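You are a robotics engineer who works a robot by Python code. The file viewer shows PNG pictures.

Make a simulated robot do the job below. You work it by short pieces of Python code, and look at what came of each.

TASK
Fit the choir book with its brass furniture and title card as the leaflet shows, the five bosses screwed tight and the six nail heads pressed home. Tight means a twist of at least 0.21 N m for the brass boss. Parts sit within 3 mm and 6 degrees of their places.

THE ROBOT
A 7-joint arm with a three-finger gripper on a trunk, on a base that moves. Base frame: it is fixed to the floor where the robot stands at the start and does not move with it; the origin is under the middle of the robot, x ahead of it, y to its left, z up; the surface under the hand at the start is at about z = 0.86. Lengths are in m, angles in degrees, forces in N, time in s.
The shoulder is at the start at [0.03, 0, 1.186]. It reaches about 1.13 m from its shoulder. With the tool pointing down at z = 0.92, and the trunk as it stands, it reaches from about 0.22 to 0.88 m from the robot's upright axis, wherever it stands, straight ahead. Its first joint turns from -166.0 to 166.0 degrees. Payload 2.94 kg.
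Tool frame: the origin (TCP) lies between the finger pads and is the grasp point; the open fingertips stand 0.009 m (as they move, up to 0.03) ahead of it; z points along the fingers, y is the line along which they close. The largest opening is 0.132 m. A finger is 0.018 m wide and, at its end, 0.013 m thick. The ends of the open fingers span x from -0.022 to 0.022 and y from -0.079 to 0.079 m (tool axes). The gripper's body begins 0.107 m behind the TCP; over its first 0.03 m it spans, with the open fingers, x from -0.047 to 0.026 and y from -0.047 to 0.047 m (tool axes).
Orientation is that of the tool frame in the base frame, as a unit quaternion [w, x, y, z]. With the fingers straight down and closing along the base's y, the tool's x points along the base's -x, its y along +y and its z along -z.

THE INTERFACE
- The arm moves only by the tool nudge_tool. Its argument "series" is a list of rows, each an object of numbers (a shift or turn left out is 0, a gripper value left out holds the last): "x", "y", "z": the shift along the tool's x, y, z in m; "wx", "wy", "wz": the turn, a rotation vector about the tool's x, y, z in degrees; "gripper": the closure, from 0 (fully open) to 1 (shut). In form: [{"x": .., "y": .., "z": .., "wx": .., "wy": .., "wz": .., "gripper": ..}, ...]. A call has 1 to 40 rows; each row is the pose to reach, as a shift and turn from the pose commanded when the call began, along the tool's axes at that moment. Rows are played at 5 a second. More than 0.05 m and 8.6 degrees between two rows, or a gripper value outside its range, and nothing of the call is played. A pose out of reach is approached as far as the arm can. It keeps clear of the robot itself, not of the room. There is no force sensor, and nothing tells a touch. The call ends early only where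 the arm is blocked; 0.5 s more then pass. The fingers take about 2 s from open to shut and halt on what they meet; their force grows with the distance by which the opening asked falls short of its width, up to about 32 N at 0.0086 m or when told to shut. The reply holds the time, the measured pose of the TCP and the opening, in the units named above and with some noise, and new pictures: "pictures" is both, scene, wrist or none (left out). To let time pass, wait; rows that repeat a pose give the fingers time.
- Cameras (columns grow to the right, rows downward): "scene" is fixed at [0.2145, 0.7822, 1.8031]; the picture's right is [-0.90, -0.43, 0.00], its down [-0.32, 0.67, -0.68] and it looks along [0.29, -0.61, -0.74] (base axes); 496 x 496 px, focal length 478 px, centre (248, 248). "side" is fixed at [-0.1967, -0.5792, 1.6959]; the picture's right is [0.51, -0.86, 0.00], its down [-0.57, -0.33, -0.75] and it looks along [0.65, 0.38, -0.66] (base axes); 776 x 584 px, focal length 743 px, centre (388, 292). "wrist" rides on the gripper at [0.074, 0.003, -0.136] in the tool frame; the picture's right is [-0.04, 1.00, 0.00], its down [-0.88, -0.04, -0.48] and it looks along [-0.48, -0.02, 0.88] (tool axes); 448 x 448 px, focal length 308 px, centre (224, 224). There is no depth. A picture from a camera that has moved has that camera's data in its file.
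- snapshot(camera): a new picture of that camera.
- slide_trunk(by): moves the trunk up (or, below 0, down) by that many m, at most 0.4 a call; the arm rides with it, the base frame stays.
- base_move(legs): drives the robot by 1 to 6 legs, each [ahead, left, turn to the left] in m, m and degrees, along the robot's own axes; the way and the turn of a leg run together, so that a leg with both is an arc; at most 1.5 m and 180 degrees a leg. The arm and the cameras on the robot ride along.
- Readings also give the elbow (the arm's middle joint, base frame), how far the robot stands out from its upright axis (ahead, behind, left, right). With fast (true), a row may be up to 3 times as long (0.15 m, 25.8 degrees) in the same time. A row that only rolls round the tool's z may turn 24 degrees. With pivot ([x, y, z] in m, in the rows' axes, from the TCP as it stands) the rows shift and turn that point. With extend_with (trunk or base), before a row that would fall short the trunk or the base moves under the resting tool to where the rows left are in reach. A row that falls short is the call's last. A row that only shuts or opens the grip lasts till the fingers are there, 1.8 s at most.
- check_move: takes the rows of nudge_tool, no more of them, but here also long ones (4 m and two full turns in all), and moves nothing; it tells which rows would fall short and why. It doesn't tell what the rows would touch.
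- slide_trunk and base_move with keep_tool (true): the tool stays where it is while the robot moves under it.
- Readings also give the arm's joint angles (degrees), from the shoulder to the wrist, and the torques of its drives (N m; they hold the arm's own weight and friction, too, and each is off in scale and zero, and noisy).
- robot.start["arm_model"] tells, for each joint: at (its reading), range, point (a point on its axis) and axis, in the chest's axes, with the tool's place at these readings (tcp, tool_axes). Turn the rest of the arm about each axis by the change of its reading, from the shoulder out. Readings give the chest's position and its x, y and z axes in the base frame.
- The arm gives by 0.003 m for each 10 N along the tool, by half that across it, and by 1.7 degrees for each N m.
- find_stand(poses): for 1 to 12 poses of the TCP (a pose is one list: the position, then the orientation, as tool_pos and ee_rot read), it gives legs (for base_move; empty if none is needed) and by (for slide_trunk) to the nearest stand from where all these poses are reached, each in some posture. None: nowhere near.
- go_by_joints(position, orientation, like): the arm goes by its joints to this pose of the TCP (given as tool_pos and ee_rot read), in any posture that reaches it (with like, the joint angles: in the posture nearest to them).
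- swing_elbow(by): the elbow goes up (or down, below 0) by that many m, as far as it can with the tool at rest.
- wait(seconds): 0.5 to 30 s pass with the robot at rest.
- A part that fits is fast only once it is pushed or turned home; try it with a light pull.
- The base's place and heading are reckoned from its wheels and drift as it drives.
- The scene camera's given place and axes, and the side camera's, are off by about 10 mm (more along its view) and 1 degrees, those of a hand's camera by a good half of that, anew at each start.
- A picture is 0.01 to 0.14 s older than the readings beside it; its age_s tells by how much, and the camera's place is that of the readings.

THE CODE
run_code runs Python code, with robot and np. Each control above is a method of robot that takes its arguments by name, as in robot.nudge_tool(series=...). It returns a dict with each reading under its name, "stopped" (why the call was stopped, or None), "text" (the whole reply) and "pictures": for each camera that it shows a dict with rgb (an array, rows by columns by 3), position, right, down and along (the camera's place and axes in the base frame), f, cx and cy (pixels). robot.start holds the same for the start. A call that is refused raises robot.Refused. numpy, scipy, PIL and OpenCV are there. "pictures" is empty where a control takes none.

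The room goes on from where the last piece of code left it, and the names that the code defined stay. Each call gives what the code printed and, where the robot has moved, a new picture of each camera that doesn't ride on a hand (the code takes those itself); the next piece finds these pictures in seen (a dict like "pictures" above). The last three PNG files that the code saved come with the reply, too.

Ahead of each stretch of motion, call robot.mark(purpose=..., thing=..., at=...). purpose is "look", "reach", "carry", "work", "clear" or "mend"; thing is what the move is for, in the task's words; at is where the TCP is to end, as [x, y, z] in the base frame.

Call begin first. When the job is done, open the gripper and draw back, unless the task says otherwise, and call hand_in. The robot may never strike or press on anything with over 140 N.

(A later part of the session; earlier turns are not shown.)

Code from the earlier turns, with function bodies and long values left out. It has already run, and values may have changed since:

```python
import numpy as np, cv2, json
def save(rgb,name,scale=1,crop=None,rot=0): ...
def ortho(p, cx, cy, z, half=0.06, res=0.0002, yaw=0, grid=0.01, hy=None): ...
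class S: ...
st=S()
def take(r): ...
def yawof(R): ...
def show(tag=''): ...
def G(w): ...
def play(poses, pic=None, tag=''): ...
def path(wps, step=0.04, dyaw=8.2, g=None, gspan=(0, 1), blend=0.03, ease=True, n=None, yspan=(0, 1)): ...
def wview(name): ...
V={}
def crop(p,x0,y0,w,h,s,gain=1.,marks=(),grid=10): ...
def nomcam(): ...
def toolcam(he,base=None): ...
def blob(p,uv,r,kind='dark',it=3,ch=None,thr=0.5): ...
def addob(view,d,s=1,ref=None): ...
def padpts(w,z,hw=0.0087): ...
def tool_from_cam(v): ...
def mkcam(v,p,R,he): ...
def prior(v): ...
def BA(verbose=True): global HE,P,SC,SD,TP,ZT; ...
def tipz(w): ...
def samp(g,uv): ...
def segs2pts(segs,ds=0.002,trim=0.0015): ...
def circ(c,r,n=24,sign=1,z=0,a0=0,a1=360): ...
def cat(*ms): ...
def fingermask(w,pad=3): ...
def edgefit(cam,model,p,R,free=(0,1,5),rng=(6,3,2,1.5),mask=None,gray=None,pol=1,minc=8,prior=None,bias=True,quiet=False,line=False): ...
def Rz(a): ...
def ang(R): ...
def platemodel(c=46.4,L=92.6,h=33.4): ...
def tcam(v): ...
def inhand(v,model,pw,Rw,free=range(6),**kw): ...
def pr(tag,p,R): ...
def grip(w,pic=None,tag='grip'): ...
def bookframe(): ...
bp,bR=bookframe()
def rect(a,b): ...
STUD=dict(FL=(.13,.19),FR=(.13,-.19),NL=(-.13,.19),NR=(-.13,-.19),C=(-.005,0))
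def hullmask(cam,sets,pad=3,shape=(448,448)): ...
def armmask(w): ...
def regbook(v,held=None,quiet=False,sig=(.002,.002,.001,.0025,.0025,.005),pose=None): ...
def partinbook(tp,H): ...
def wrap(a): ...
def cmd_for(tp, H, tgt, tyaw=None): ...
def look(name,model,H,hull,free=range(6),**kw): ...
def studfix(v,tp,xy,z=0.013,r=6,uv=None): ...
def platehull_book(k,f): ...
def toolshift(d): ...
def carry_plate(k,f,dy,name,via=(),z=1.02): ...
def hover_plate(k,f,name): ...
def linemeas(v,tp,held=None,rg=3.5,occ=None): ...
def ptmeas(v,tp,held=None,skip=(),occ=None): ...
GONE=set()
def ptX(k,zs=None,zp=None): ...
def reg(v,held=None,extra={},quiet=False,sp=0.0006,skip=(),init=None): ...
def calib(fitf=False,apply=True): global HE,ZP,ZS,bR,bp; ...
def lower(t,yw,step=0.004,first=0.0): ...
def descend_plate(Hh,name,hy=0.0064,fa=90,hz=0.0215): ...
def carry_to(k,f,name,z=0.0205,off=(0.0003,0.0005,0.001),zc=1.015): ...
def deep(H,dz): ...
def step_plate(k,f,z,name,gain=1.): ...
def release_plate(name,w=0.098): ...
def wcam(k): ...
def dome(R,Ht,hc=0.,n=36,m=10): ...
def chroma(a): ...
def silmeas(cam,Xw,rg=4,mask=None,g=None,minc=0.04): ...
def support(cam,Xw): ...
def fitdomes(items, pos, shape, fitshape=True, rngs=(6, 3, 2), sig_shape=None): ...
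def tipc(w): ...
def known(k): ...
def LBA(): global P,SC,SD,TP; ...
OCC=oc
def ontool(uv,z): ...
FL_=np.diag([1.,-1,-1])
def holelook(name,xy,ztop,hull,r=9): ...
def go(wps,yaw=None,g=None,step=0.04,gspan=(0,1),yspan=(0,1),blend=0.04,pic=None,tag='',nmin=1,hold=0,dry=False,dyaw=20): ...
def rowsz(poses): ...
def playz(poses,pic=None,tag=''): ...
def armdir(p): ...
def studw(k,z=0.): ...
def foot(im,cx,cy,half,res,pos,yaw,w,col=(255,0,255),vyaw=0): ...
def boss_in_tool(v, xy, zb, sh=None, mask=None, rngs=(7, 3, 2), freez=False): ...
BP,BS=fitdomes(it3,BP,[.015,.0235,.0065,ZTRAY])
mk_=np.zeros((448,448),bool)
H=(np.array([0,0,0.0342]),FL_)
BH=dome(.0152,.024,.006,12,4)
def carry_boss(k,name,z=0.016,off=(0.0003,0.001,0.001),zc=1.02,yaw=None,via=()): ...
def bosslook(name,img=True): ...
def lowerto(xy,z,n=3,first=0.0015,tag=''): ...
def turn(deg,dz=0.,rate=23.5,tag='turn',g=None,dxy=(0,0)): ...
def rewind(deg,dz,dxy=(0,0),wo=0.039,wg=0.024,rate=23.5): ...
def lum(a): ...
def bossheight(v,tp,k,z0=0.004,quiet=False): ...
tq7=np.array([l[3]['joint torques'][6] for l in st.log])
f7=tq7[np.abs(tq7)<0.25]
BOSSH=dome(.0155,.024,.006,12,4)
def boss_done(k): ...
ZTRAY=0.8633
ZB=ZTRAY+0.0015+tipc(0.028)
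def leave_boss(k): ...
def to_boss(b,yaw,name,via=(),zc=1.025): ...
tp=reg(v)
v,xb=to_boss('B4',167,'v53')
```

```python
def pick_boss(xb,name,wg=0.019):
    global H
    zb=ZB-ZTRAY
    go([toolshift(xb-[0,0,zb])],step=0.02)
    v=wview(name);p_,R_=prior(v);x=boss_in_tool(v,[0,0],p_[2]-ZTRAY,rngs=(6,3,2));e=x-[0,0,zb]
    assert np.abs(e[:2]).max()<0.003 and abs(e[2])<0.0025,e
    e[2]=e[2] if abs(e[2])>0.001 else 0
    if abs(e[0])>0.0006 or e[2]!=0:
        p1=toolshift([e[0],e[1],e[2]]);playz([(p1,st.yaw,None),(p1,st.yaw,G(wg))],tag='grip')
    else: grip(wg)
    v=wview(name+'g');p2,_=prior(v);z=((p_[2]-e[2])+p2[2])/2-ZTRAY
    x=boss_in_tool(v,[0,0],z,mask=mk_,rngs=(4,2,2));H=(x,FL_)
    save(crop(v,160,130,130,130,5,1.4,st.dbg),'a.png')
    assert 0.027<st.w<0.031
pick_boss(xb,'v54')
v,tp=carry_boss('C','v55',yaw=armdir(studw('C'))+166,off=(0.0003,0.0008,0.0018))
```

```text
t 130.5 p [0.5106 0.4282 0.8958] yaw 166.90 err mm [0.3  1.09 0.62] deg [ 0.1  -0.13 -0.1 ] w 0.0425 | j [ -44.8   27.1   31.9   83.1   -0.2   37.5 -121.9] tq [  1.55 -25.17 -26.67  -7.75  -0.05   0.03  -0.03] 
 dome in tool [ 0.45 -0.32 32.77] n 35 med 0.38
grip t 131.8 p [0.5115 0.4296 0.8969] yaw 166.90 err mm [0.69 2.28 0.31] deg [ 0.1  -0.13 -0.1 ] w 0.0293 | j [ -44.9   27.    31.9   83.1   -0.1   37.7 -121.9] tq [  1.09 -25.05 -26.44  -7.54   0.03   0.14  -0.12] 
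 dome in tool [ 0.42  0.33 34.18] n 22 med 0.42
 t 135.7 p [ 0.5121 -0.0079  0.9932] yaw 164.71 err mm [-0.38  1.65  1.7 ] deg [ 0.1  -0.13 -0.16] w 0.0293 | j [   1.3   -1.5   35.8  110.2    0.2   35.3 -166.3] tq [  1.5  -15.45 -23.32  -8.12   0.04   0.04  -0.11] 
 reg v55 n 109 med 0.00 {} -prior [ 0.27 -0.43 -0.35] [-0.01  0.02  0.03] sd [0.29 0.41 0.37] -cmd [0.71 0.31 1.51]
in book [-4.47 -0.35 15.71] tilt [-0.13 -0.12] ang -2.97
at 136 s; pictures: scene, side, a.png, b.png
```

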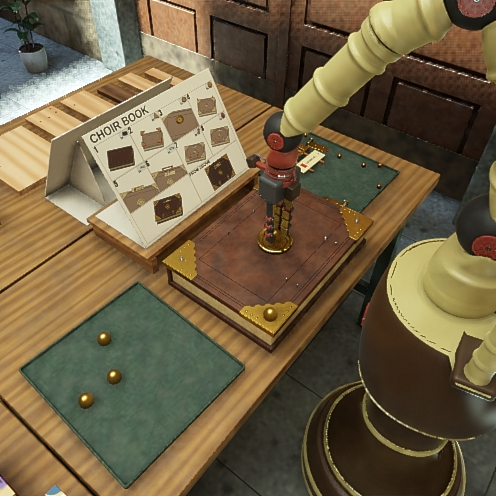

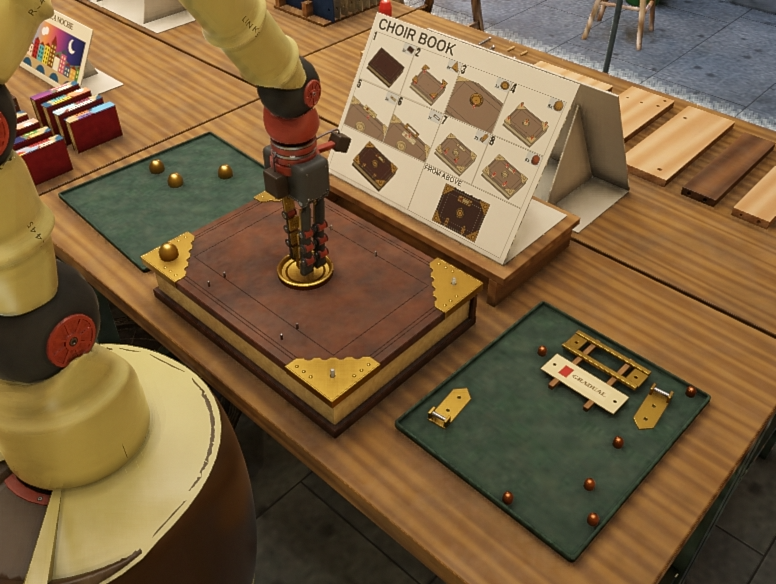

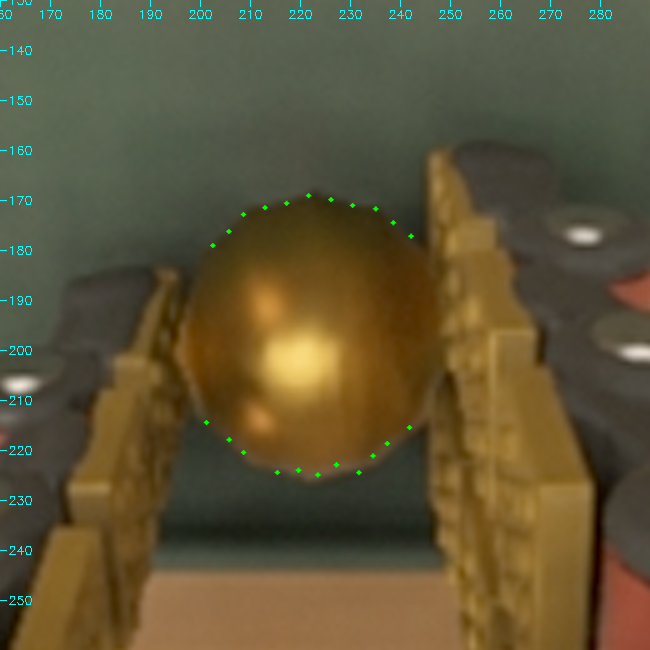

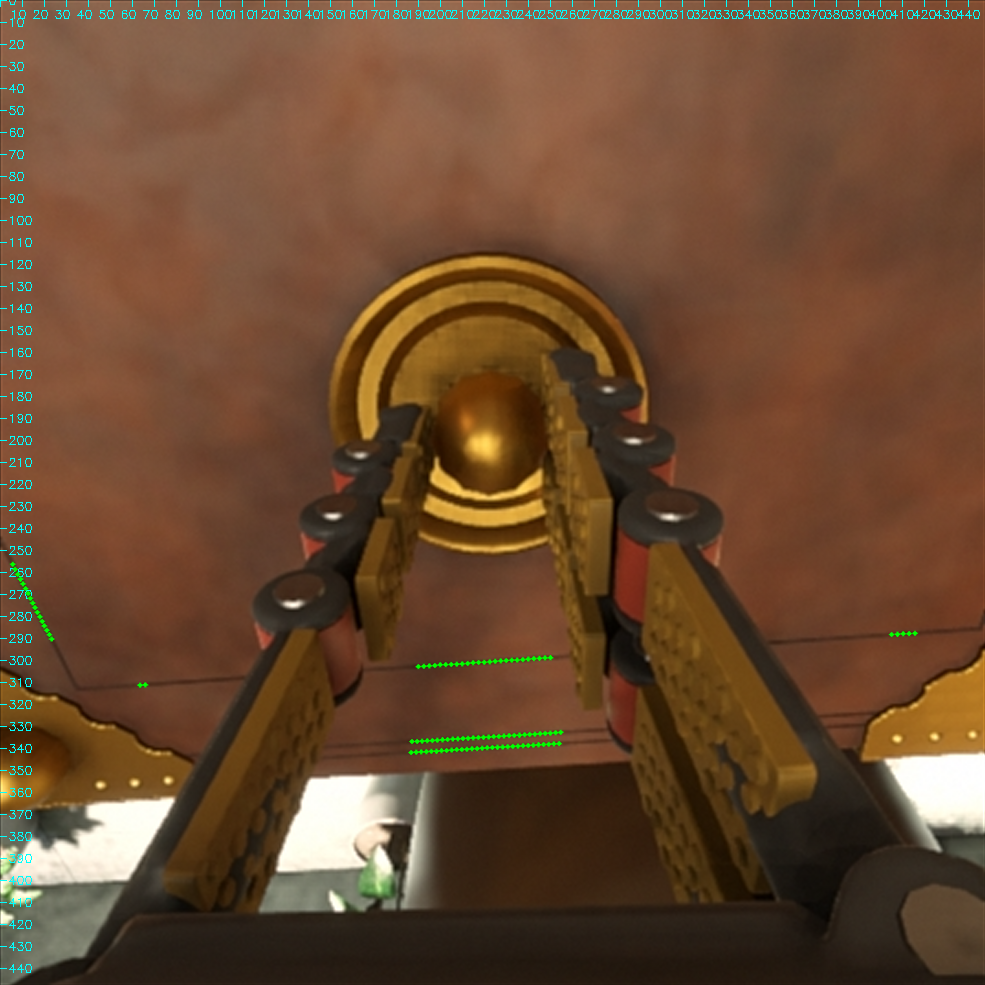

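```python
lowerto(STUD['C'],0.0042,n=4)
v,tp=bosslook('v56')
```

```text
d [ -0.46   0.45 -11.51]
 t 136.9 p [ 0.5128 -0.0085  0.9817] yaw 164.71 err mm [0.77 0.59 1.72] deg [ 0.1  -0.13 -0.16] w 0.0293 | j [   1.2   -0.9   36.5  110.1    0.3   33.9 -166.3] tq [  1.73 -14.07 -20.46  -6.53   0.04   0.    -0.1 ] 
 reg v56 n 101 med 0.00 {} -prior [-0.1   0.19  0.54] [0.06 0.04 0.03] sd [0.29 0.41 0.37] -cmd [0.66 0.41 2.98]
in book [-5.08  0.11  5.66] tilt [-0.13 -0.16] ang -2.97
at 137 s; pictures: scene, side, b.png
```

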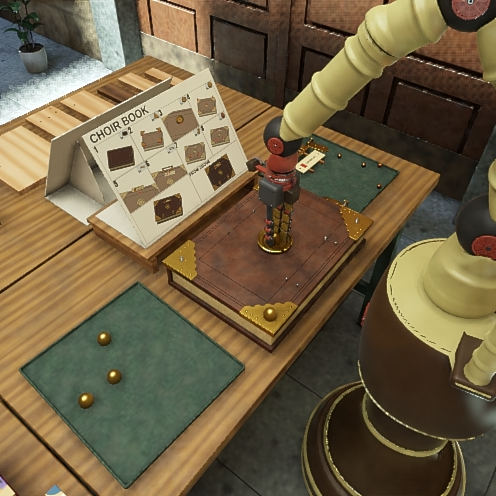

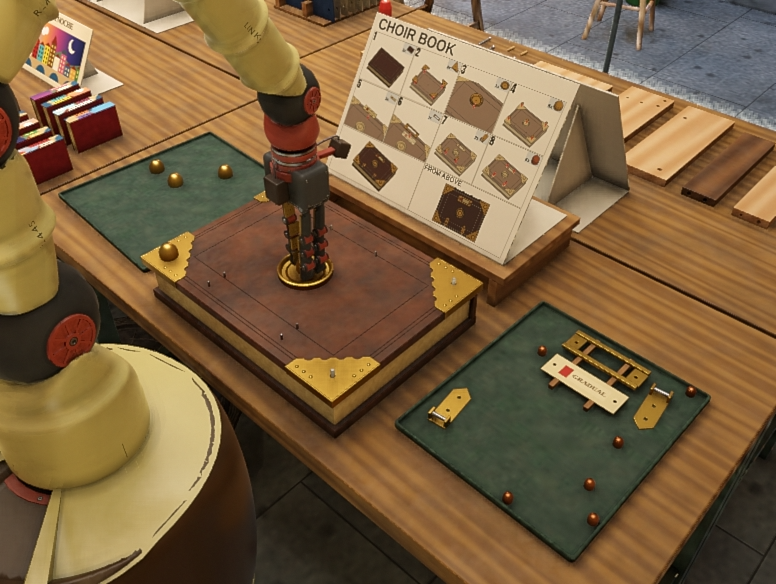

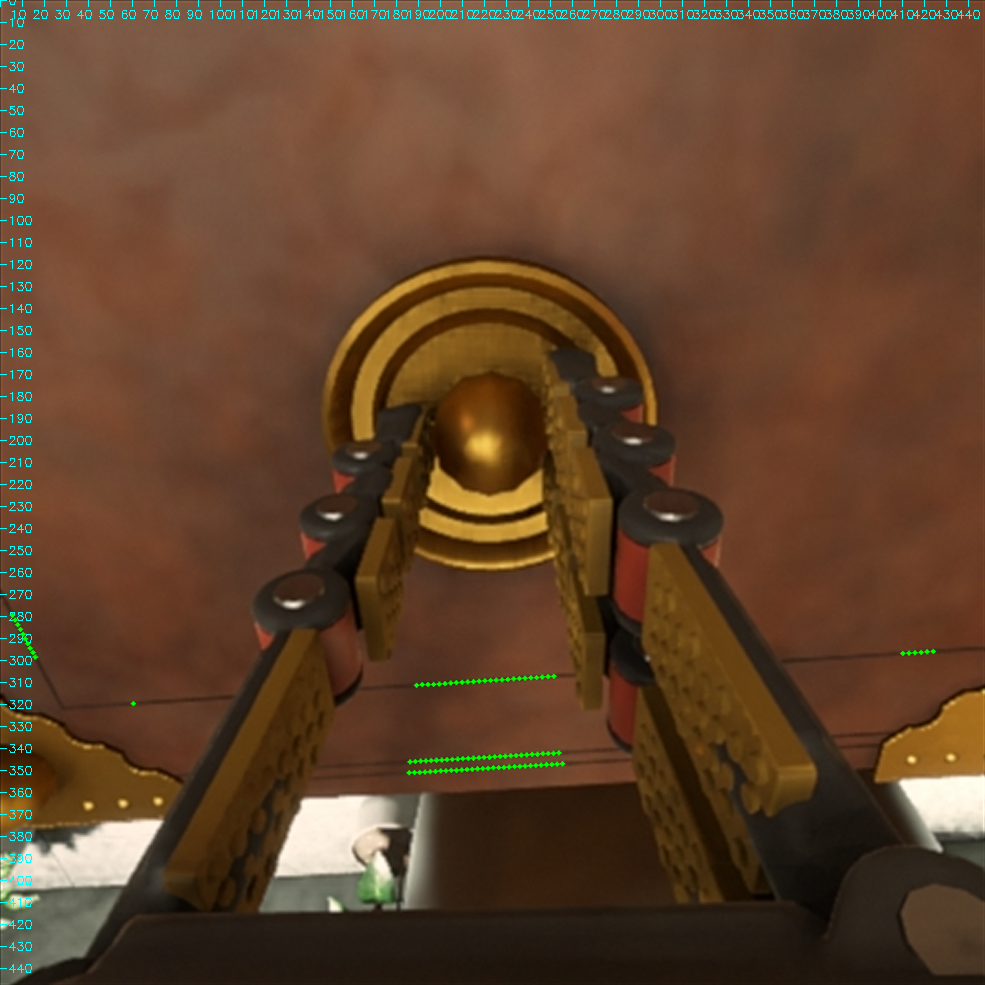

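```python
NV=[100]
def nv(): NV[0]+=1;return 'w%d'%NV[0]
def tcpbook(tp): return bR.T@(tp[0]-bp)
def rewind2(k,deg,ztcp,wo=0.038,lift=0.001,zoff=0.0012):
    p2=np.r_[st.pc[:2],bp[2]+ztcp-zoff];p1=np.r_[st.pc[:2],max(st.pc[2],p2[2]-0.0005)];n=int(np.ceil(deg/23.5))
    ps=[(p1,st.yaw,None),(p1,st.yaw,G(wo))]
    for i in range(1,n+1):
        up=lift*min(1,i/2,(n-i)/2);ps.append((p2+[0,0,up],st.yaw+deg*i/n,G(wo)))
    playz(ps,tag='rewind')
    v=wview(nv());tp=reg(v,quiet=True);e=np.array([*STUD[k],ztcp])-tcpbook(tp);print(' centring error',np.round(e*1000,2));bossheight(v,tp,k)
    return v,tp,e
def regrip_turn(e,deg,wg=0.018,dz=None):
    d=bR@np.array([e[0]*0.8,e[1]*0.8,e[2]*0.6]);ps=[];p1=st.pc
    if np.abs(d).max()>0.0005: p1=st.pc+d;ps.append((p1,st.yaw,None))
    ps.append((p1,st.yaw,G(wg)));n=int(np.ceil(deg/23.5));dz=deg/360*0.001 if dz is None else dz
    ps+=[(p1-[0,0,dz*i/n],st.yaw-deg*i/n,G(wg)) for i in range(1,n+1)]
    return playz(ps,tag='turn')
def status(k):
    v=wview(nv());tp=reg(v,BH@H[1].T+H[0],quiet=True);print(' tcp in book',np.round(tcpbook(tp)*1000,2),'twist %.2f'%(st.tq[6]+0.05),'lag %.2f'%wrap(yawof(tp[1])-st.yaw));bossheight(v,tp,k);return v,tp
robot.mark(purpose='work',thing='brass boss',at=studw('C',0.038).tolist())
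turn(332,0.0009);v,tp=status('C');assert abs(st.tq[6])<0.25
v,tp,e=rewind2('C',300,0.0403,wo=0.036,lift=0.004)
save(crop(v,112,90,224,224,4,1.2),'a.png')
regrip_turn(e,300);v,tp=status('C')
```

```text
turn t 140.4 p [ 0.5117 -0.008   0.9806] yaw -167.37 err mm [-0.33  1.09  1.52] deg [ 0.21  0.14 -0.24] w 0.0293 | j [  1.4  -0.6  36.4 110.    0.5  34.  165.6] tq [  0.05 -15.29 -22.68  -7.45   0.08  -0.36  -0.11] 
 tcp in book [-5.39  0.15 38.78] twist -0.06 lag -0.21
w101 boss base height 5.06 bias 0.44 20 tcp 4.59
Traceback (most recent call last):
  File "code63", line 23, in <module>
    v,tp,e=rewind2('C',300,0.0403,wo=0.036,lift=0.004)
           ~~~~~~~^^^^^^^^^^^^^^^^^^^^^^^^^^^^^^^^^^^^
  File "code63", line 10, in rewind2
    playz(ps,tag='rewind')
    ~~~~~^^^^^^^^^^^^^^^^^
  File "code45", line 35, in playz
    r=robot.nudge_tool(series=rowsz(poses),**({} if pic is None else dict(pictures=pic)))
Refused: row 3 steps farther than a row can; nothing moved
at 140 s; pictures: scene, side
```

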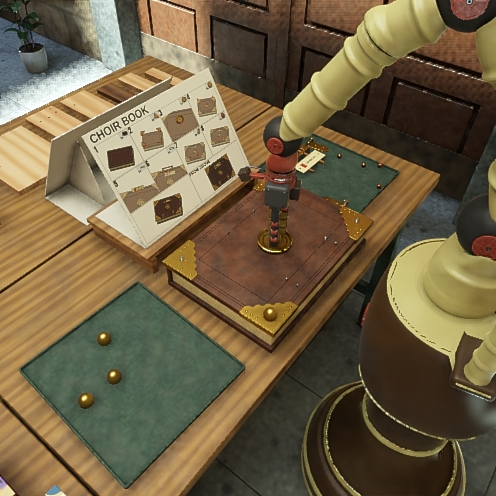

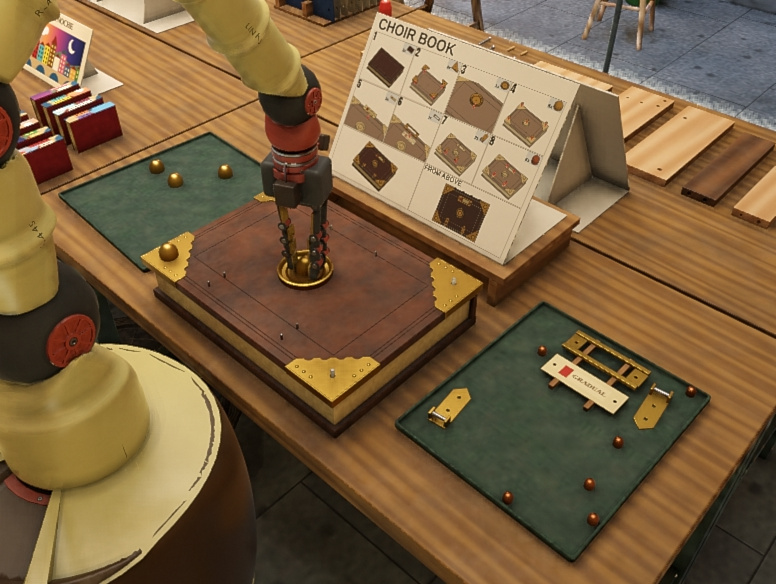

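```python
def rewind2(k,deg,ztcp,wo=0.038,lift=0.0,zoff=0.0012):
    p2=np.r_[st.pc[:2],bp[2]+ztcp-zoff];p1=np.r_[st.pc[:2],max(st.pc[2],p2[2]-0.0008)]
    ps=[(p1,st.yaw,None),(p1,st.yaw,G(wo))]
    if lift:
        n=int(np.ceil((deg-16)/23.8));up=p2+[0,0,lift]
        ps+=[(up,st.yaw+8+(deg-16)*i/n,G(wo)) for i in range(n+1)]+[(p2,st.yaw+deg,G(wo))]
    else:
        n=int(np.ceil(deg/23.8));ps+=[(p1+(p2-p1)*min(1,i/4),st.yaw+deg*i/n,G(wo)) for i in range(1,n+1)]
    playz(ps,tag='rewind')
    v=wview(nv());tp=reg(v,quiet=True);e=np.array([*STUD[k],ztcp])-tcpbook(tp);print(' centring error',np.round(e*1000,2));bossheight(v,tp,k)
    return v,tp,e
v,tp,e=rewind2('C',300,0.0400,wo=0.036,lift=0.004)
save(crop(v,112,90,224,224,4,1.2),'a.png')
regrip_turn(e,300);v,tp=status('C')
```

```text
rewind t 144.3 p [ 0.5135 -0.0087  0.9841] yaw 132.97 err mm [1.47 0.39 2.19] deg [-0.26 -0.01  0.1 ] w 0.0365 | j [   1.2   -0.8   36.4  110.     0.    34.2 -134.1] tq [  0.59 -15.66 -23.14  -7.21  -0.06   0.21   0.06] 
 centring error [ 0.07 -0.   -0.7 ]
w102 boss base height 5.05 bias 0.27 19 tcp 6.51
turn t 148.2 p [ 0.5125 -0.008   0.9821] yaw -167.26 err mm [0.47 1.09 1.02] deg [ 0.11  0.01 -0.13] w 0.0292 | j [  1.3  -0.8  36.6 109.9   0.3  34.1 165.7] tq [  0.95 -14.48 -20.8   -6.11  -0.01   0.94   0.01] 
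 tcp in book [-4.67  0.49 39.49] twist 0.06 lag -0.07
w103 boss base height 4.48 bias 0.36 20 tcp 5.29
at 148 s; pictures: scene, side, a.png
```

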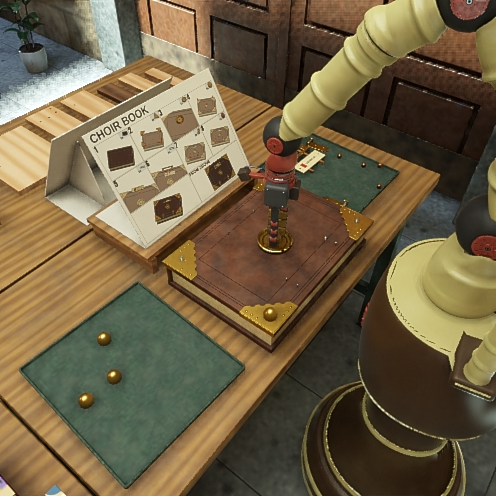

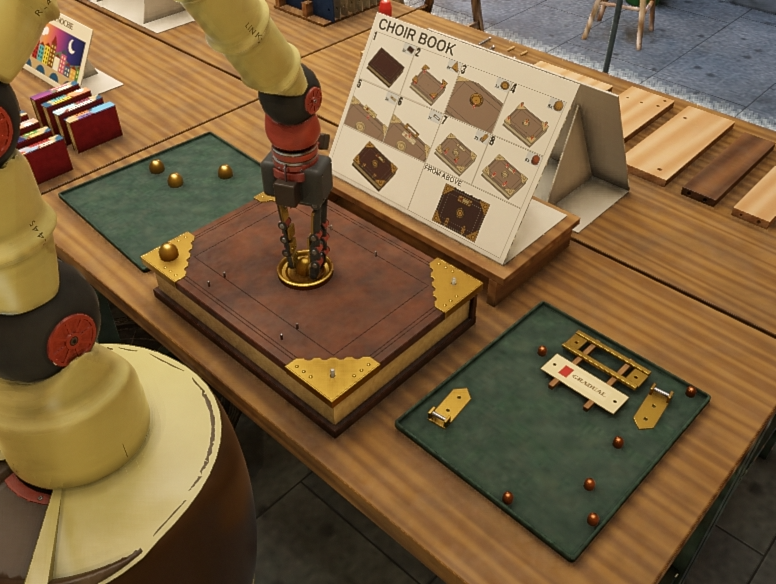

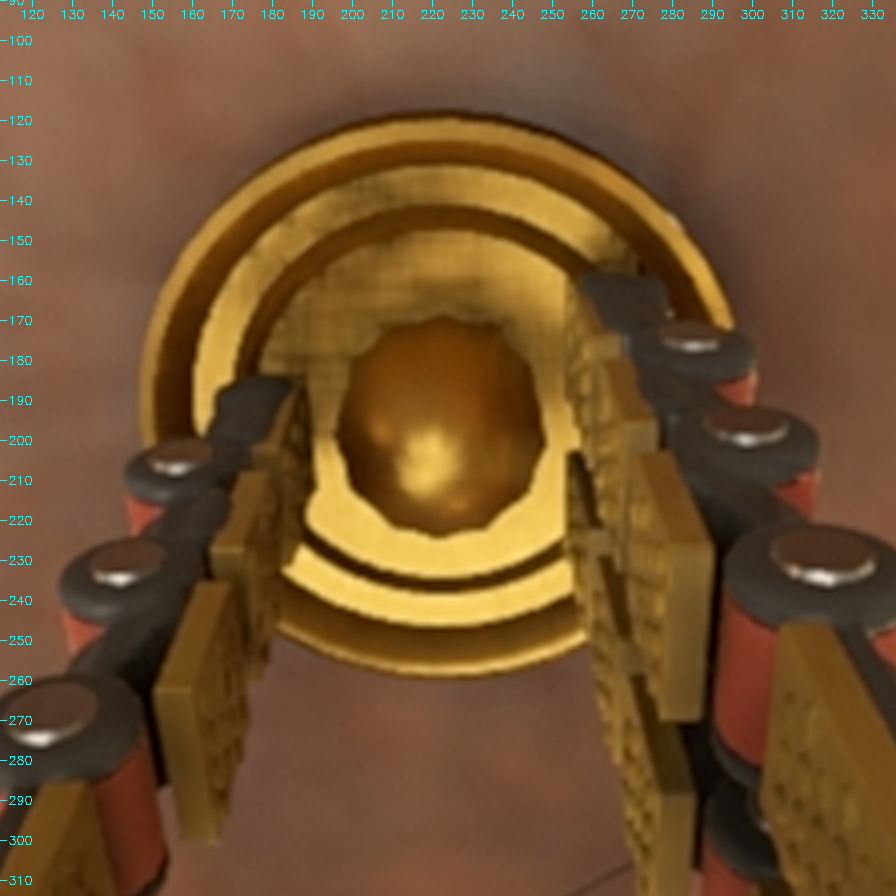

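```python
def final_stroke(k,e,first=118,stepdeg=35,maxdeg=300):
    regrip_turn(e,first);tot=first;v,tp=status(k);ims=[crop(v,185,160,75,75,4,1.4)];hits=[]
    while tot+14<=maxdeg:
        tw=st.tq[6]+0.05
        if tw>0.22: hits.append(tw)
        if len(hits)>=2 and np.mean(hits[-2:])>0.3: break
        d=14 if tw>0.17 else min(stepdeg,maxdeg-tot)
        turn(d,0 if tw>0.17 else d/360*0.001);tot+=d;v,tp=status(k);ims.append(crop(v,185,160,75,75,4,1.4))
    save(np.hstack(ims[-4:]),'a.png');print('last stroke',tot,hits);return v,tp
v,tp,e=rewind2('C',300,0.0393,wo=0.036,lift=0.004)
regrip_turn(e,300);v,tp=status('C');assert abs(st.tq[6])<0.2
v,tp,e=rewind2('C',300,0.0388,wo=0.036,lift=0.004)
v,tp=final_stroke('C',e,141,47)
```

```text
rewind t 152.1 p [ 0.5122 -0.0077  0.9825] yaw 133.23 err mm [0.17 1.39 1.29] deg [-0.32  0.14  0.36] w 0.0362 | j [   1.1   -0.8   36.7  109.8   -0.1   34.2 -134.3] tq [  0.76 -15.8  -22.55  -7.18  -0.02   0.06   0.05] 
 centring error [ 0.78 -0.15  0.13]
w104 boss base height 4.12 bias 0.36 18 tcp 4.98
turn t 156.4 p [ 0.5116 -0.0087  0.9825] yaw -167.37 err mm [-1.01  0.64  2.04] deg [-0.13  0.1  -0.24] w 0.0289 | j [  1.2  -0.8  36.7 109.8  -0.2  34.1 166.4] tq [  0.9  -14.41 -22.04  -7.38   0.16   0.18  -0.11] 
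 tcp in book [-5.05 -0.29 39.01] twist -0.06 lag -0.24
w105 boss base height 3.59 bias 0.39 18 tcp 4.81
rewind t 160.4 p [ 0.5132 -0.0091  0.9818] yaw 133.08 err mm [0.59 0.24 1.09] deg [ 0.12 -0.3   0.2 ] w 0.036 | j [   1.5   -1.    36.8  109.8    0.4   34.  -134.9] tq [  1.13 -15.55 -22.87  -7.21   0.01   0.02   0.  ] 
 centring error [-0.47  0.92 -0.91]
w106 boss base height 2.73 bias 0.79 15 tcp 5.52
turn t 163.1 p [ 0.5143 -0.0087  0.9813] yaw -8.38 err mm [ 1.9  -0.16  1.53] deg [-0.23  0.02 -0.25] w 0.0292 | j [  1.1  -0.8  36.9 109.7  -0.5  33.9   7.8] tq [ -2.09 -15.93 -22.33  -6.11   0.48   1.27   0.04] 
 tcp in book [-4.42 -0.23 37.94] twist 0.09 lag -0.32
w107 boss base height 2.71 bias 0.35 20 tcp 3.75
turn t 164.0 p [ 0.5122 -0.0075  0.9819] yaw -55.03 err mm [-0.2   1.04  2.26] deg [-0.3   0.16  0.1 ] w 0.0288 | j [  1.   -0.7  36.8 109.7  -0.4  34.2  54.3] tq [  1.28 -16.02 -24.5   -8.63   0.25  -0.92   0.12] 
 tcp in book [-6.43  1.34 38.18] twist 0.17 lag 0.09
w108 boss base height 1.75 bias 1.15 16 tcp 3.98
turn t 164.9 p [ 0.5124 -0.0096  0.981 ] yaw -101.77 err mm [-0.   -1.06  1.49] deg [0.09 0.07 0.36] w 0.0294 | j [  1.3  -0.7  36.9 109.6   0.3  34.1 100.3] tq [  0.81 -15.45 -22.71  -7.69   0.16  -0.55   0.28] 
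 tcp in book [-5.34  0.91 37.8 ] twist 0.33 lag 0.36
w109 boss base height 2.81 bias 0.68 19 tcp 3.61
turn t 165.6 p [ 0.5142 -0.0079  0.9807] yaw -115.73 err mm [1.8  0.64 1.19] deg [0.19 0.12 0.39] w 0.0288 | j [  1.2  -0.7  36.9 109.6   0.5  34.1 114.1] tq [  3.45 -14.41 -21.38  -7.04  -0.11   0.16   0.37] 
 tcp in book [-4.24  2.16 37.9 ] twist 0.42 lag 0.45
w110 boss base height 3.14 bias 0.43 17 tcp 3.71
last stroke 249 [np.float64(0.33), np.float64(0.42)]
at 166 s; pictures: scene, side, a.png
```

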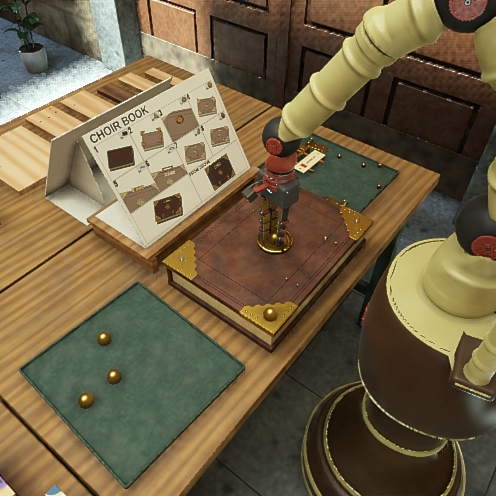

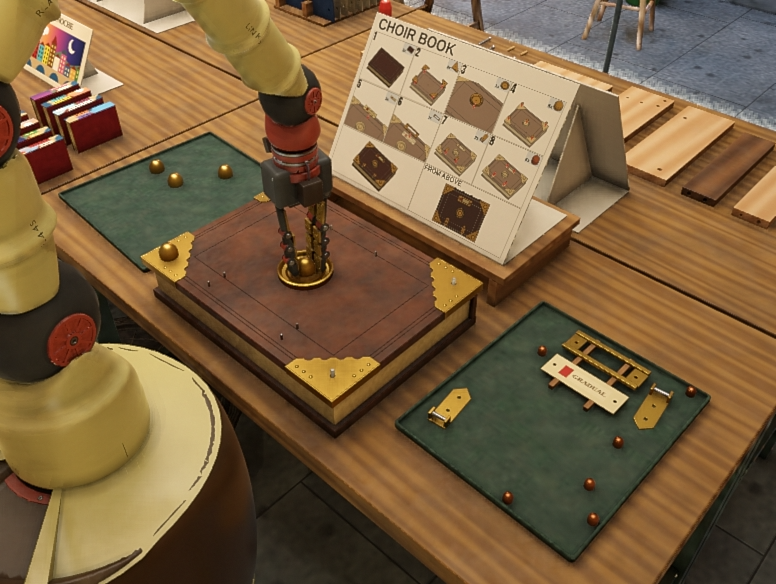

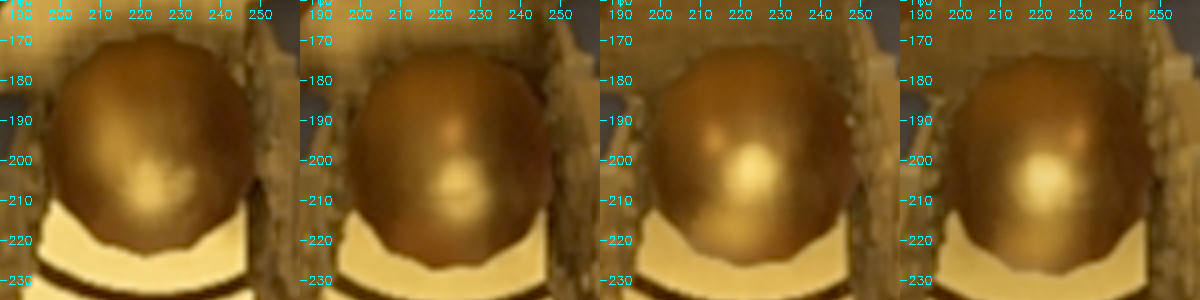

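```python
def leave_boss(k,w=0.042):
    robot.mark(purpose='clear',thing='brass boss',at=(st.p+[0,0,0.05]).tolist())
    grip(w);boss_done(k)
def to_boss(b,yaw,name,via=(),zc=1.025):
    robot.mark(purpose='reach',thing='brass boss',at=[*BP[b],ZB])
    t=np.r_[BP[b],ZB+0.035]-[0.0003,0.0012,0.001]
    d=t[:2]-st.pc[:2];d/=np.linalg.norm(d)
    go([np.r_[st.pc[:2],zc+0.01]]+list(via)+[np.r_[t[:2]-d*0.02,zc],t+[0,0,0.025],t],yaw=yaw,g=G(0.042),step=0.048,yspan=(0.06,0.95),gspan=(0.12,0.2),blend=0.03)
    v=wview(name);p_,R_=prior(v);q_=R_.T@(np.r_[BP[b],ZTRAY]-p_);xb=boss_in_tool(v,q_[:2],q_[2],rngs=(9,4,2))
    x,y=(p_+R_@xb)[:2];print('boss at',x,y,'was',BP[b]);c=wcam(name)
    save(np.hstack([crop(v,112,90,224,224,3,1.2,st.dbg),foot(ortho(c,x,y,0.866,0.0504,0.00015),x,y,.0504,.00015,(x,y),st.yaw,0.042)[:672]]),'c.png')
    assert len(st.dbg)>28 and np.hypot(x-BP[b][0],y-BP[b][1])<0.004
    return v,xb
leave_boss('C',0.036)
v,xb=to_boss('B3',0,nv())
pick_boss(xb,nv())
v,tp=carry_boss('NR',nv(),yaw=armdir(studw('NR'))+166,off=(0.0005,0.0008,0.0012))
```

```text
grip t 166.5 p [ 0.5137 -0.0084  0.9804] yaw -116.09 err mm [1.3  0.14 0.89] deg [0.04 0.16 0.04] w 0.0359 | j [  1.2  -0.7  36.9 109.6   0.2  34.  114.6] tq [  0.14 -15.68 -23.29  -7.3   -0.04   0.03  -0.01] 
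 t 170.4 p [0.7014 0.5105 0.9332] yaw -0.00 err mm [0.91 2.58 1.72] deg [0. 0. 0.] w 0.0418 | j [-39.3  54.9  14.8  47.1   0.1  62.8  39.3] tq [ -0.1  -32.79 -31.76 -10.49   0.04   0.34  -0.04] 
 dome in tool [ 0.19 -1.17 69.83] n 36 med 0.24
boss at 0.7014427466496114 0.5093772454187245 was [0.7008 0.5091]
 t 171.3 p [0.7008 0.5061 0.8967] yaw -0.00 err mm [ 0.51 -0.65  0.88] deg [ 0.   -0.11  0.  ] w 0.0418 | j [-39.2  56.8  15.8  46.9   0.   60.   39.2] tq [  1.35 -33.26 -31.36 -10.     0.04  -0.01  -0.09] 
 dome in tool [-0.52  1.72 33.74] n 35 med 0.54
grip t 172.5 p [0.7011 0.5066 0.8964] yaw -0.00 err mm [ 0.81 -0.15  0.58] deg [-0.11  0.    0.  ] w 0.0294 | j [-39.3  57.1  15.6  46.6   0.   60.3  39.3] tq [  0.89 -33.09 -31.88 -10.42  -0.02   0.07  -0.08] 
 dome in tool [-0.39  0.43 33.39] n 22 med 0.31
 t 178.2 p [ 0.3511 -0.169   0.9914] yaw 134.46 err mm [ 1.35  0.53 -0.11] deg [0.24 0.27 0.11] w 0.0294 | j [  32.2  -15.3   39.1  125.     0.2   31.4 -166.8] tq [  0.79  -9.37 -20.12  -7.3   -0.01   0.17  -0.1 ] 
 reg w113 n 249 med 0.09 {'pRi': [0.1, 0.0]} -prior [-0.43 -0.13  0.49] [ 0.03 -0.    0.01] sd [0.13 0.11 0.31] -cmd [ 1.87 -0.44  0.95]
in book [-129.41 -191.45   15.76] tilt [ 0.22 -0.21] ang -33.31
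at 178 s; pictures: scene, side, c.png, a.png, b.png
```

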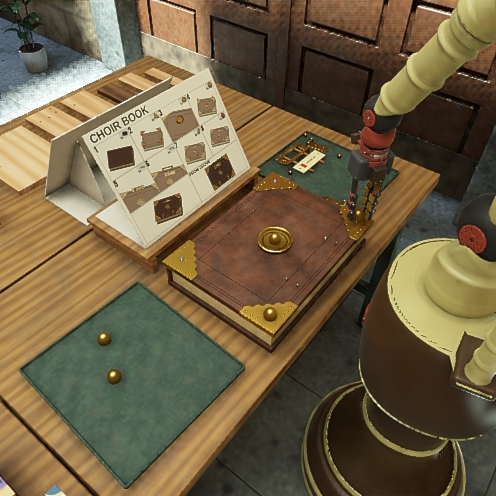

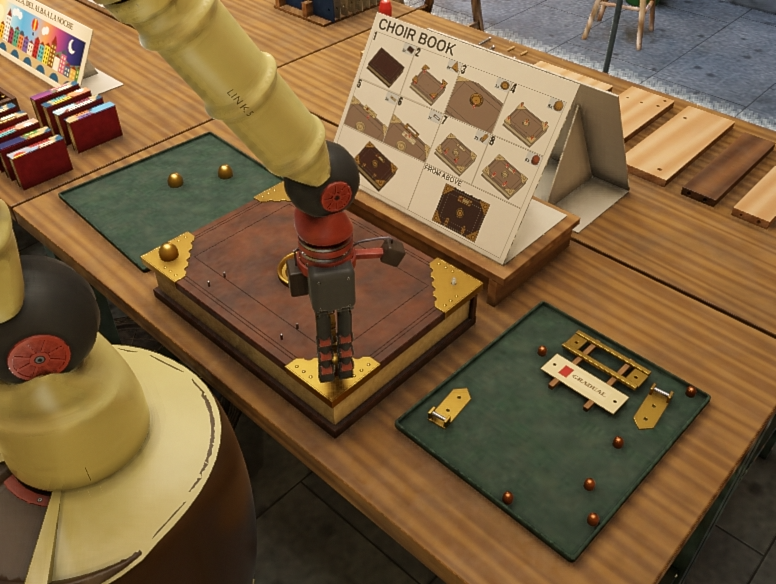

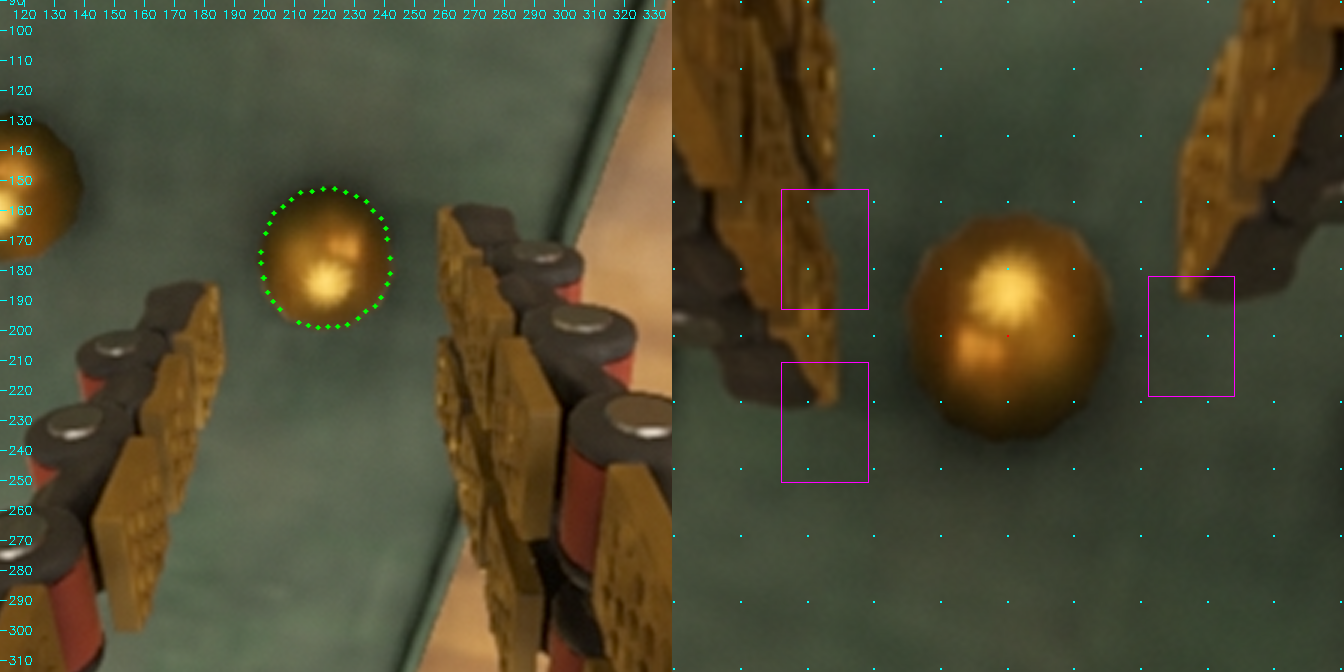

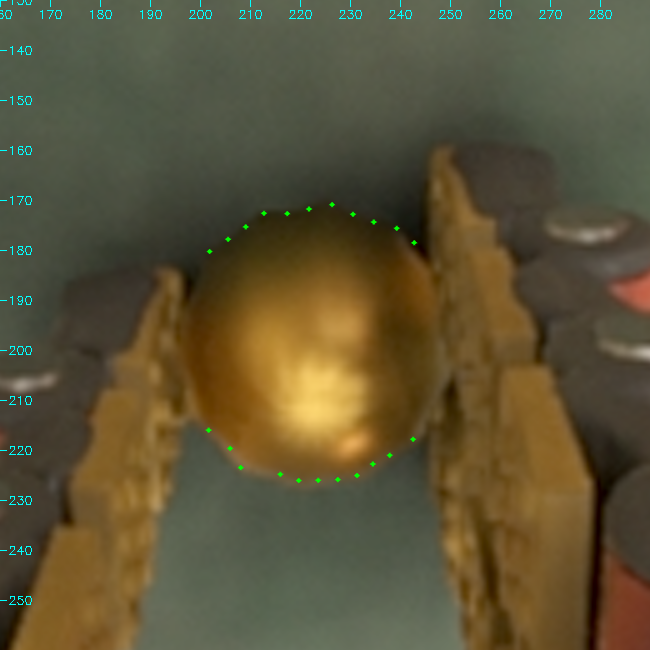

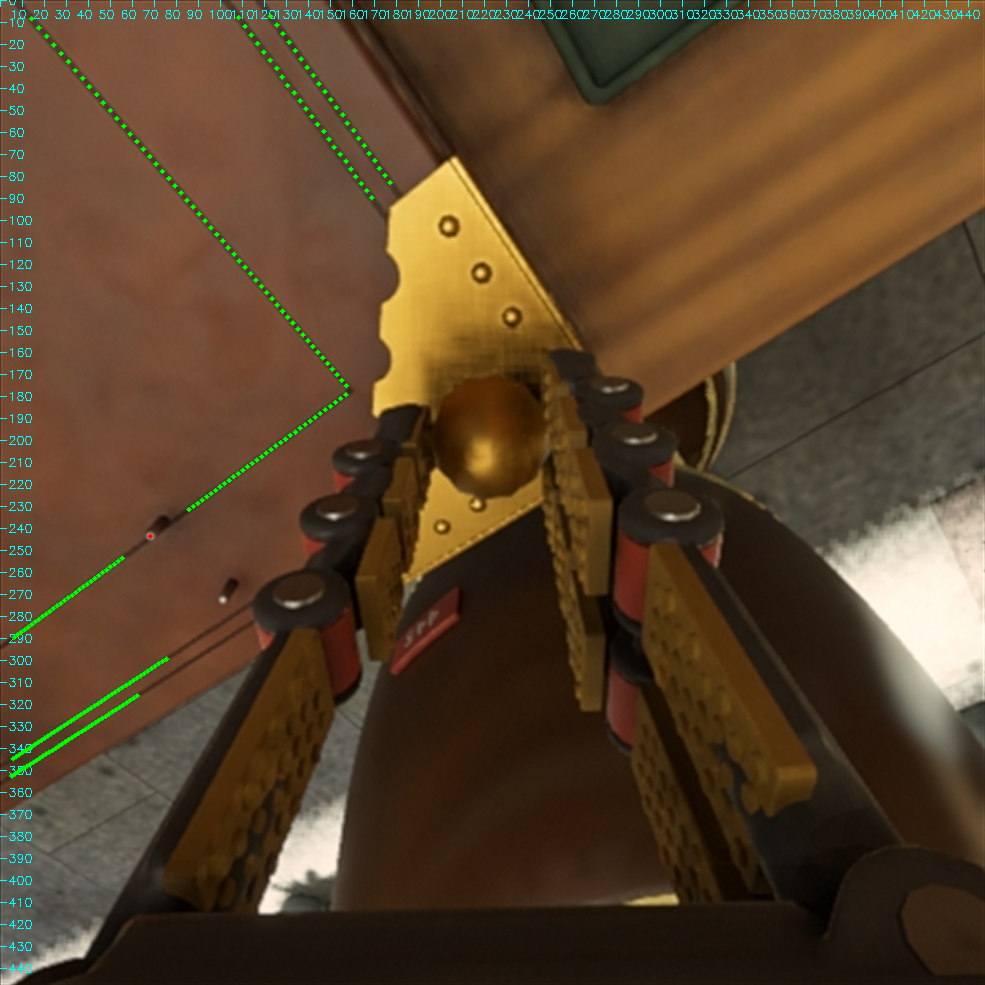

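```python
def lowerto(xy,z,n=3,first=0.0015,tag='',gain=0.75):
    t,_=cmd_for(tp,H,[*xy,z]);t[:2]=st.pc[:2]+gain*(t[:2]-st.pc[:2]);print('d',np.round((t-st.pc)*1000,2))
    a=np.r_[t[:2],st.pc[2]-first]
    return playz([(a+(t-a)*i/n,st.yaw,None) for i in range(n+1)],tag=tag)
def screw(k):
    global v,tp
    robot.mark(purpose='work',thing='brass boss',at=studw(k,0.038).tolist())
    turn(332,0.0009);v,tp=status(k);assert abs(st.tq[6]+0.05)<0.22
    for z in (0.0395,0.0386):
        v,tp,e=rewind2(k,300,z);assert np.abs(e).max()<0.003
        regrip_turn(e,300);v,tp=status(k);assert abs(st.tq[6]+0.05)<0.22
    v,tp,e=rewind2(k,300,0.0381);assert np.abs(e).max()<0.003
    v,tp=final_stroke(k,e,188,28)
lowerto(STUD['NR'],0.0044,n=4,first=0.001)
v,tp=bosslook(nv(),False);pb,_=partinbook(tp,H)
assert pb[2]<0.007
screw('NR')
```

```text
d [ -0.21   1.16 -11.36]
 t 179.6 p [ 0.3513 -0.1669  0.9818] yaw 134.46 err mm [1.76 1.47 1.64] deg [0.24 0.27 0.11] w 0.0294 | j [  32.   -14.4   40.1  124.8    0.2   29.7 -166.7] tq [ -0.64  -8.77 -18.64  -7.28   0.16  -0.75  -0.01] 
 reg w114 n 229 med 0.10 {'pRi': [0.1, 0.0]} -prior [ 0.06 -0.63 -0.01] [ 0.01  0.01 -0.02] sd [0.12 0.11 0.29] -cmd [1.69 0.08 2.1 ]
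in book [-130.12 -189.91    5.55] tilt [ 0.18 -0.19] ang -33.30
turn t 183.1 p [ 0.3503 -0.1672  0.9805] yaw 162.05 err mm [0.76 1.17 1.24] deg [ 0.02  0.11 -0.3 ] w 0.0294 | j [ 31.8 -13.8  39.4 125.4  -0.1  29.1 166.2] tq [  0.44  -8.68 -19.01  -7.36   0.18  -0.78   0.06] 
 tcp in book [-129.48 -189.66   37.9 ] twist 0.11 lag -0.29
w115 boss base height 4.90 bias 0.50 20 tcp 3.91
rewind t 187.6 p [ 0.3501 -0.1677  0.982 ] yaw 102.18 err mm [0.56 0.67 0.59] deg [-0.11  0.23 -0.18] w 0.0386 | j [  31.9  -13.8   38.9  125.8   -0.2   29.1 -134. ] tq [  0.44  -9.86 -19.11  -6.49  -0.09   0.07   0.03] 
 centring error [ 0.65 -0.03  0.77]
w116 boss base height 4.56 bias 0.55 16 tcp 4.74
turn t 191.9 p [ 0.3504 -0.1682  0.982 ] yaw 162.51 err mm [0.36 0.3  0.96] deg [-0.11  0.02  0.15] w 0.0287 | j [ 31.8 -13.4  38.4 126.2  -0.4  28.7 166. ] tq [  0.84  -9.39 -18.11  -5.93   0.06   0.38  -0.08] 
 tcp in book [-129.78 -190.17   38.8 ] twist -0.03 lag 0.15
w117 boss base height 4.23 bias 0.39 19 tcp 4.80
rewind t 195.8 p [ 0.3502 -0.1679  0.9814] yaw 102.18 err mm [0.16 0.6  0.89] deg [ 0.14  0.18 -0.18] w 0.0379 | j [  32.   -13.    38.1  126.2    0.2   28.9 -134.7] tq [  1.66  -9.8  -18.9   -6.57   0.04   0.04  -0.02] 
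 centring error [ 0.14 -0.15  0.38]
w118 boss base height 4.43 bias 0.36 16 tcp 4.23
turn t 199.9 p [ 0.3494 -0.1672  0.9808] yaw 162.17 err mm [-0.64  1.3   1.12] deg [ 0.24  0.08 -0.19] w 0.0294 | j [ 32.2 -12.7  37.8 126.5   0.4  28.5 165.3] tq [  0.96 -11.14 -20.8   -7.43  -0.27  -0.56  -0.12] 
 tcp in book [-130.1  -189.71   37.28] twist -0.07 lag -0.15
w119 boss base height 3.40 bias 0.40 20 tcp 3.29
rewind t 203.8 p [ 0.3512 -0.1687  0.9803] yaw 102.50 err mm [ 1.16 -0.2   0.29] deg [0.14 0.18 0.15] w 0.0382 | j [  32.   -12.5   37.6  126.4    0.2   28.7 -134.6] tq [  1.29 -10.25 -19.07  -6.28   0.03   0.16  -0.07] 
 centring error [-0.77 -0.29  0.4 ]
w120 boss base height 2.94 bias 0.55 19 tcp 3.71
turn t 207.0 p [ 0.3504 -0.1668  0.9808] yaw -85.06 err mm [1.01 1.8  1.07] deg [ 0.41 -0.23  0.59] w 0.0288 | j [ 32.3 -12.8  37.7 126.6   1.1  28.5  51.9] tq [  3.6  -10.01 -18.8   -6.74  -0.34  -0.34   0.48] 
 tcp in book [-130.59 -187.77   37.69] twist 0.53 lag 0.59
w121 boss base height 2.71 bias 0.66 16 tcp 3.70
turn t 207.7 p [ 0.3493 -0.1692  0.9809] yaw -99.41 err mm [-0.09 -0.6   1.17] deg [0.11 0.4  0.24] w 0.0291 | j [ 32.1 -12.7  37.6 126.6   0.   28.6  67.2] tq [  1.33  -9.11 -17.85  -5.98   0.14   0.53   0.47] 
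 tcp in book [-130.29 -190.2    37.86] twist 0.52 lag 0.35
w122 boss base height 2.88 bias 0.52 17 tcp 3.87
last stroke 202 [np.float64(0.53), np.float64(0.52)]
at 208 s; pictures: scene, side, a.png
```

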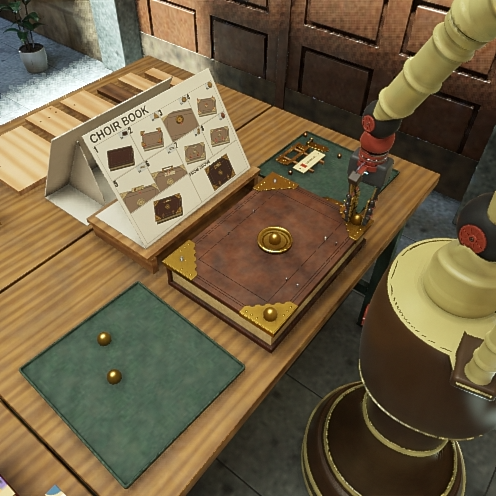

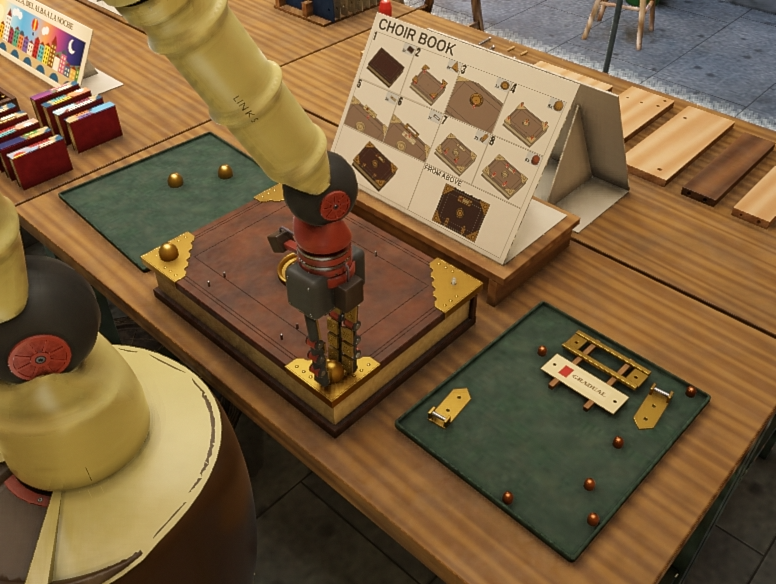

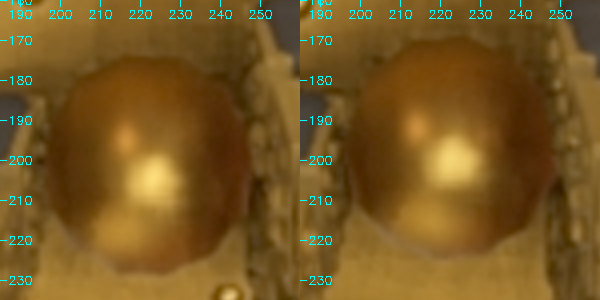

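```python
leave_boss('NR')
v,xb=to_boss('B2',25,nv())
pick_boss(xb,nv())
v,tp=carry_boss('FR',nv(),yaw=armdir(studw('FR'))+166,off=(0.0008,0.0,0.0012))
```

```text
grip t 208.5 p [ 0.3504 -0.1687  0.9809] yaw -99.82 err mm [ 1.01 -0.1   1.17] deg [ 0.1   0.24 -0.17] w 0.0424 | j [ 32.  -12.6  37.6 126.5   0.1  28.7  67.7] tq [  1.57 -10.26 -19.44  -6.42   0.06   0.1   -0.11] 
 t 213.4 p [0.6824 0.4398 0.9324] yaw 24.96 err mm [0.87 0.76 0.92] deg [-0.22 -0.05 -0.04] w 0.0424 | j [-36.2  44.5  19.6  61.   -0.1  54.7  11.2] tq [  1.31 -30.52 -30.41  -9.69   0.05   0.19  -0.07] 
 dome in tool [-0.46  0.47 70.22] n 36 med 0.31
boss at 0.6822194134417415 0.44051048088458233 was [0.6818 0.4402]
 t 214.2 p [0.6806 0.4408 0.8973] yaw 24.96 err mm [-1.15  1.14  1.87] deg [-0.25  0.06 -0.04] w 0.0424 | j [-36.2  46.8  20.5  60.3  -0.1  52.   11.2] tq [  1.28 -31.29 -29.91  -9.37   0.06   0.    -0.06] 
 dome in tool [-1.03  0.53 34.51] n 35 med 0.40
grip t 215.5 p [0.6833 0.4399 0.8964] yaw 24.96 err mm [ 0.84 -0.67  0.97] deg [-0.25  0.06 -0.04] w 0.0296 | j [-36.2  47.1  20.4  59.9   0.   52.3  11.2] tq [  1.16 -30.82 -30.32  -9.58   0.04   0.12  -0.1 ] 
 dome in tool [ 0.33 -0.05 34.19] n 22 med 0.22
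 t 220.9 p [ 0.6045 -0.2233  0.9918] yaw 143.17 err mm [ 0.3   0.   -0.24] deg [0.07 0.22 0.12] w 0.0296 | j [  23.1   15.6   29.9   90.6    0.    43.8 -166.2] tq [  1.47 -22.45 -26.99  -8.84   0.02   0.06  -0.08] 
 reg w125 n 183 med 0.10 {} -prior [ 0.12 -0.19 -0.25] [-0.05 -0.01 -0.06] sd [0.16 0.2  0.44] -cmd [ 1.16 -0.49  0.63]
in book [ 130.91 -190.3    15.43] tilt [0.11 0.04] ang -24.63
at 221 s; pictures: scene, side, c.png, a.png, b.png
```

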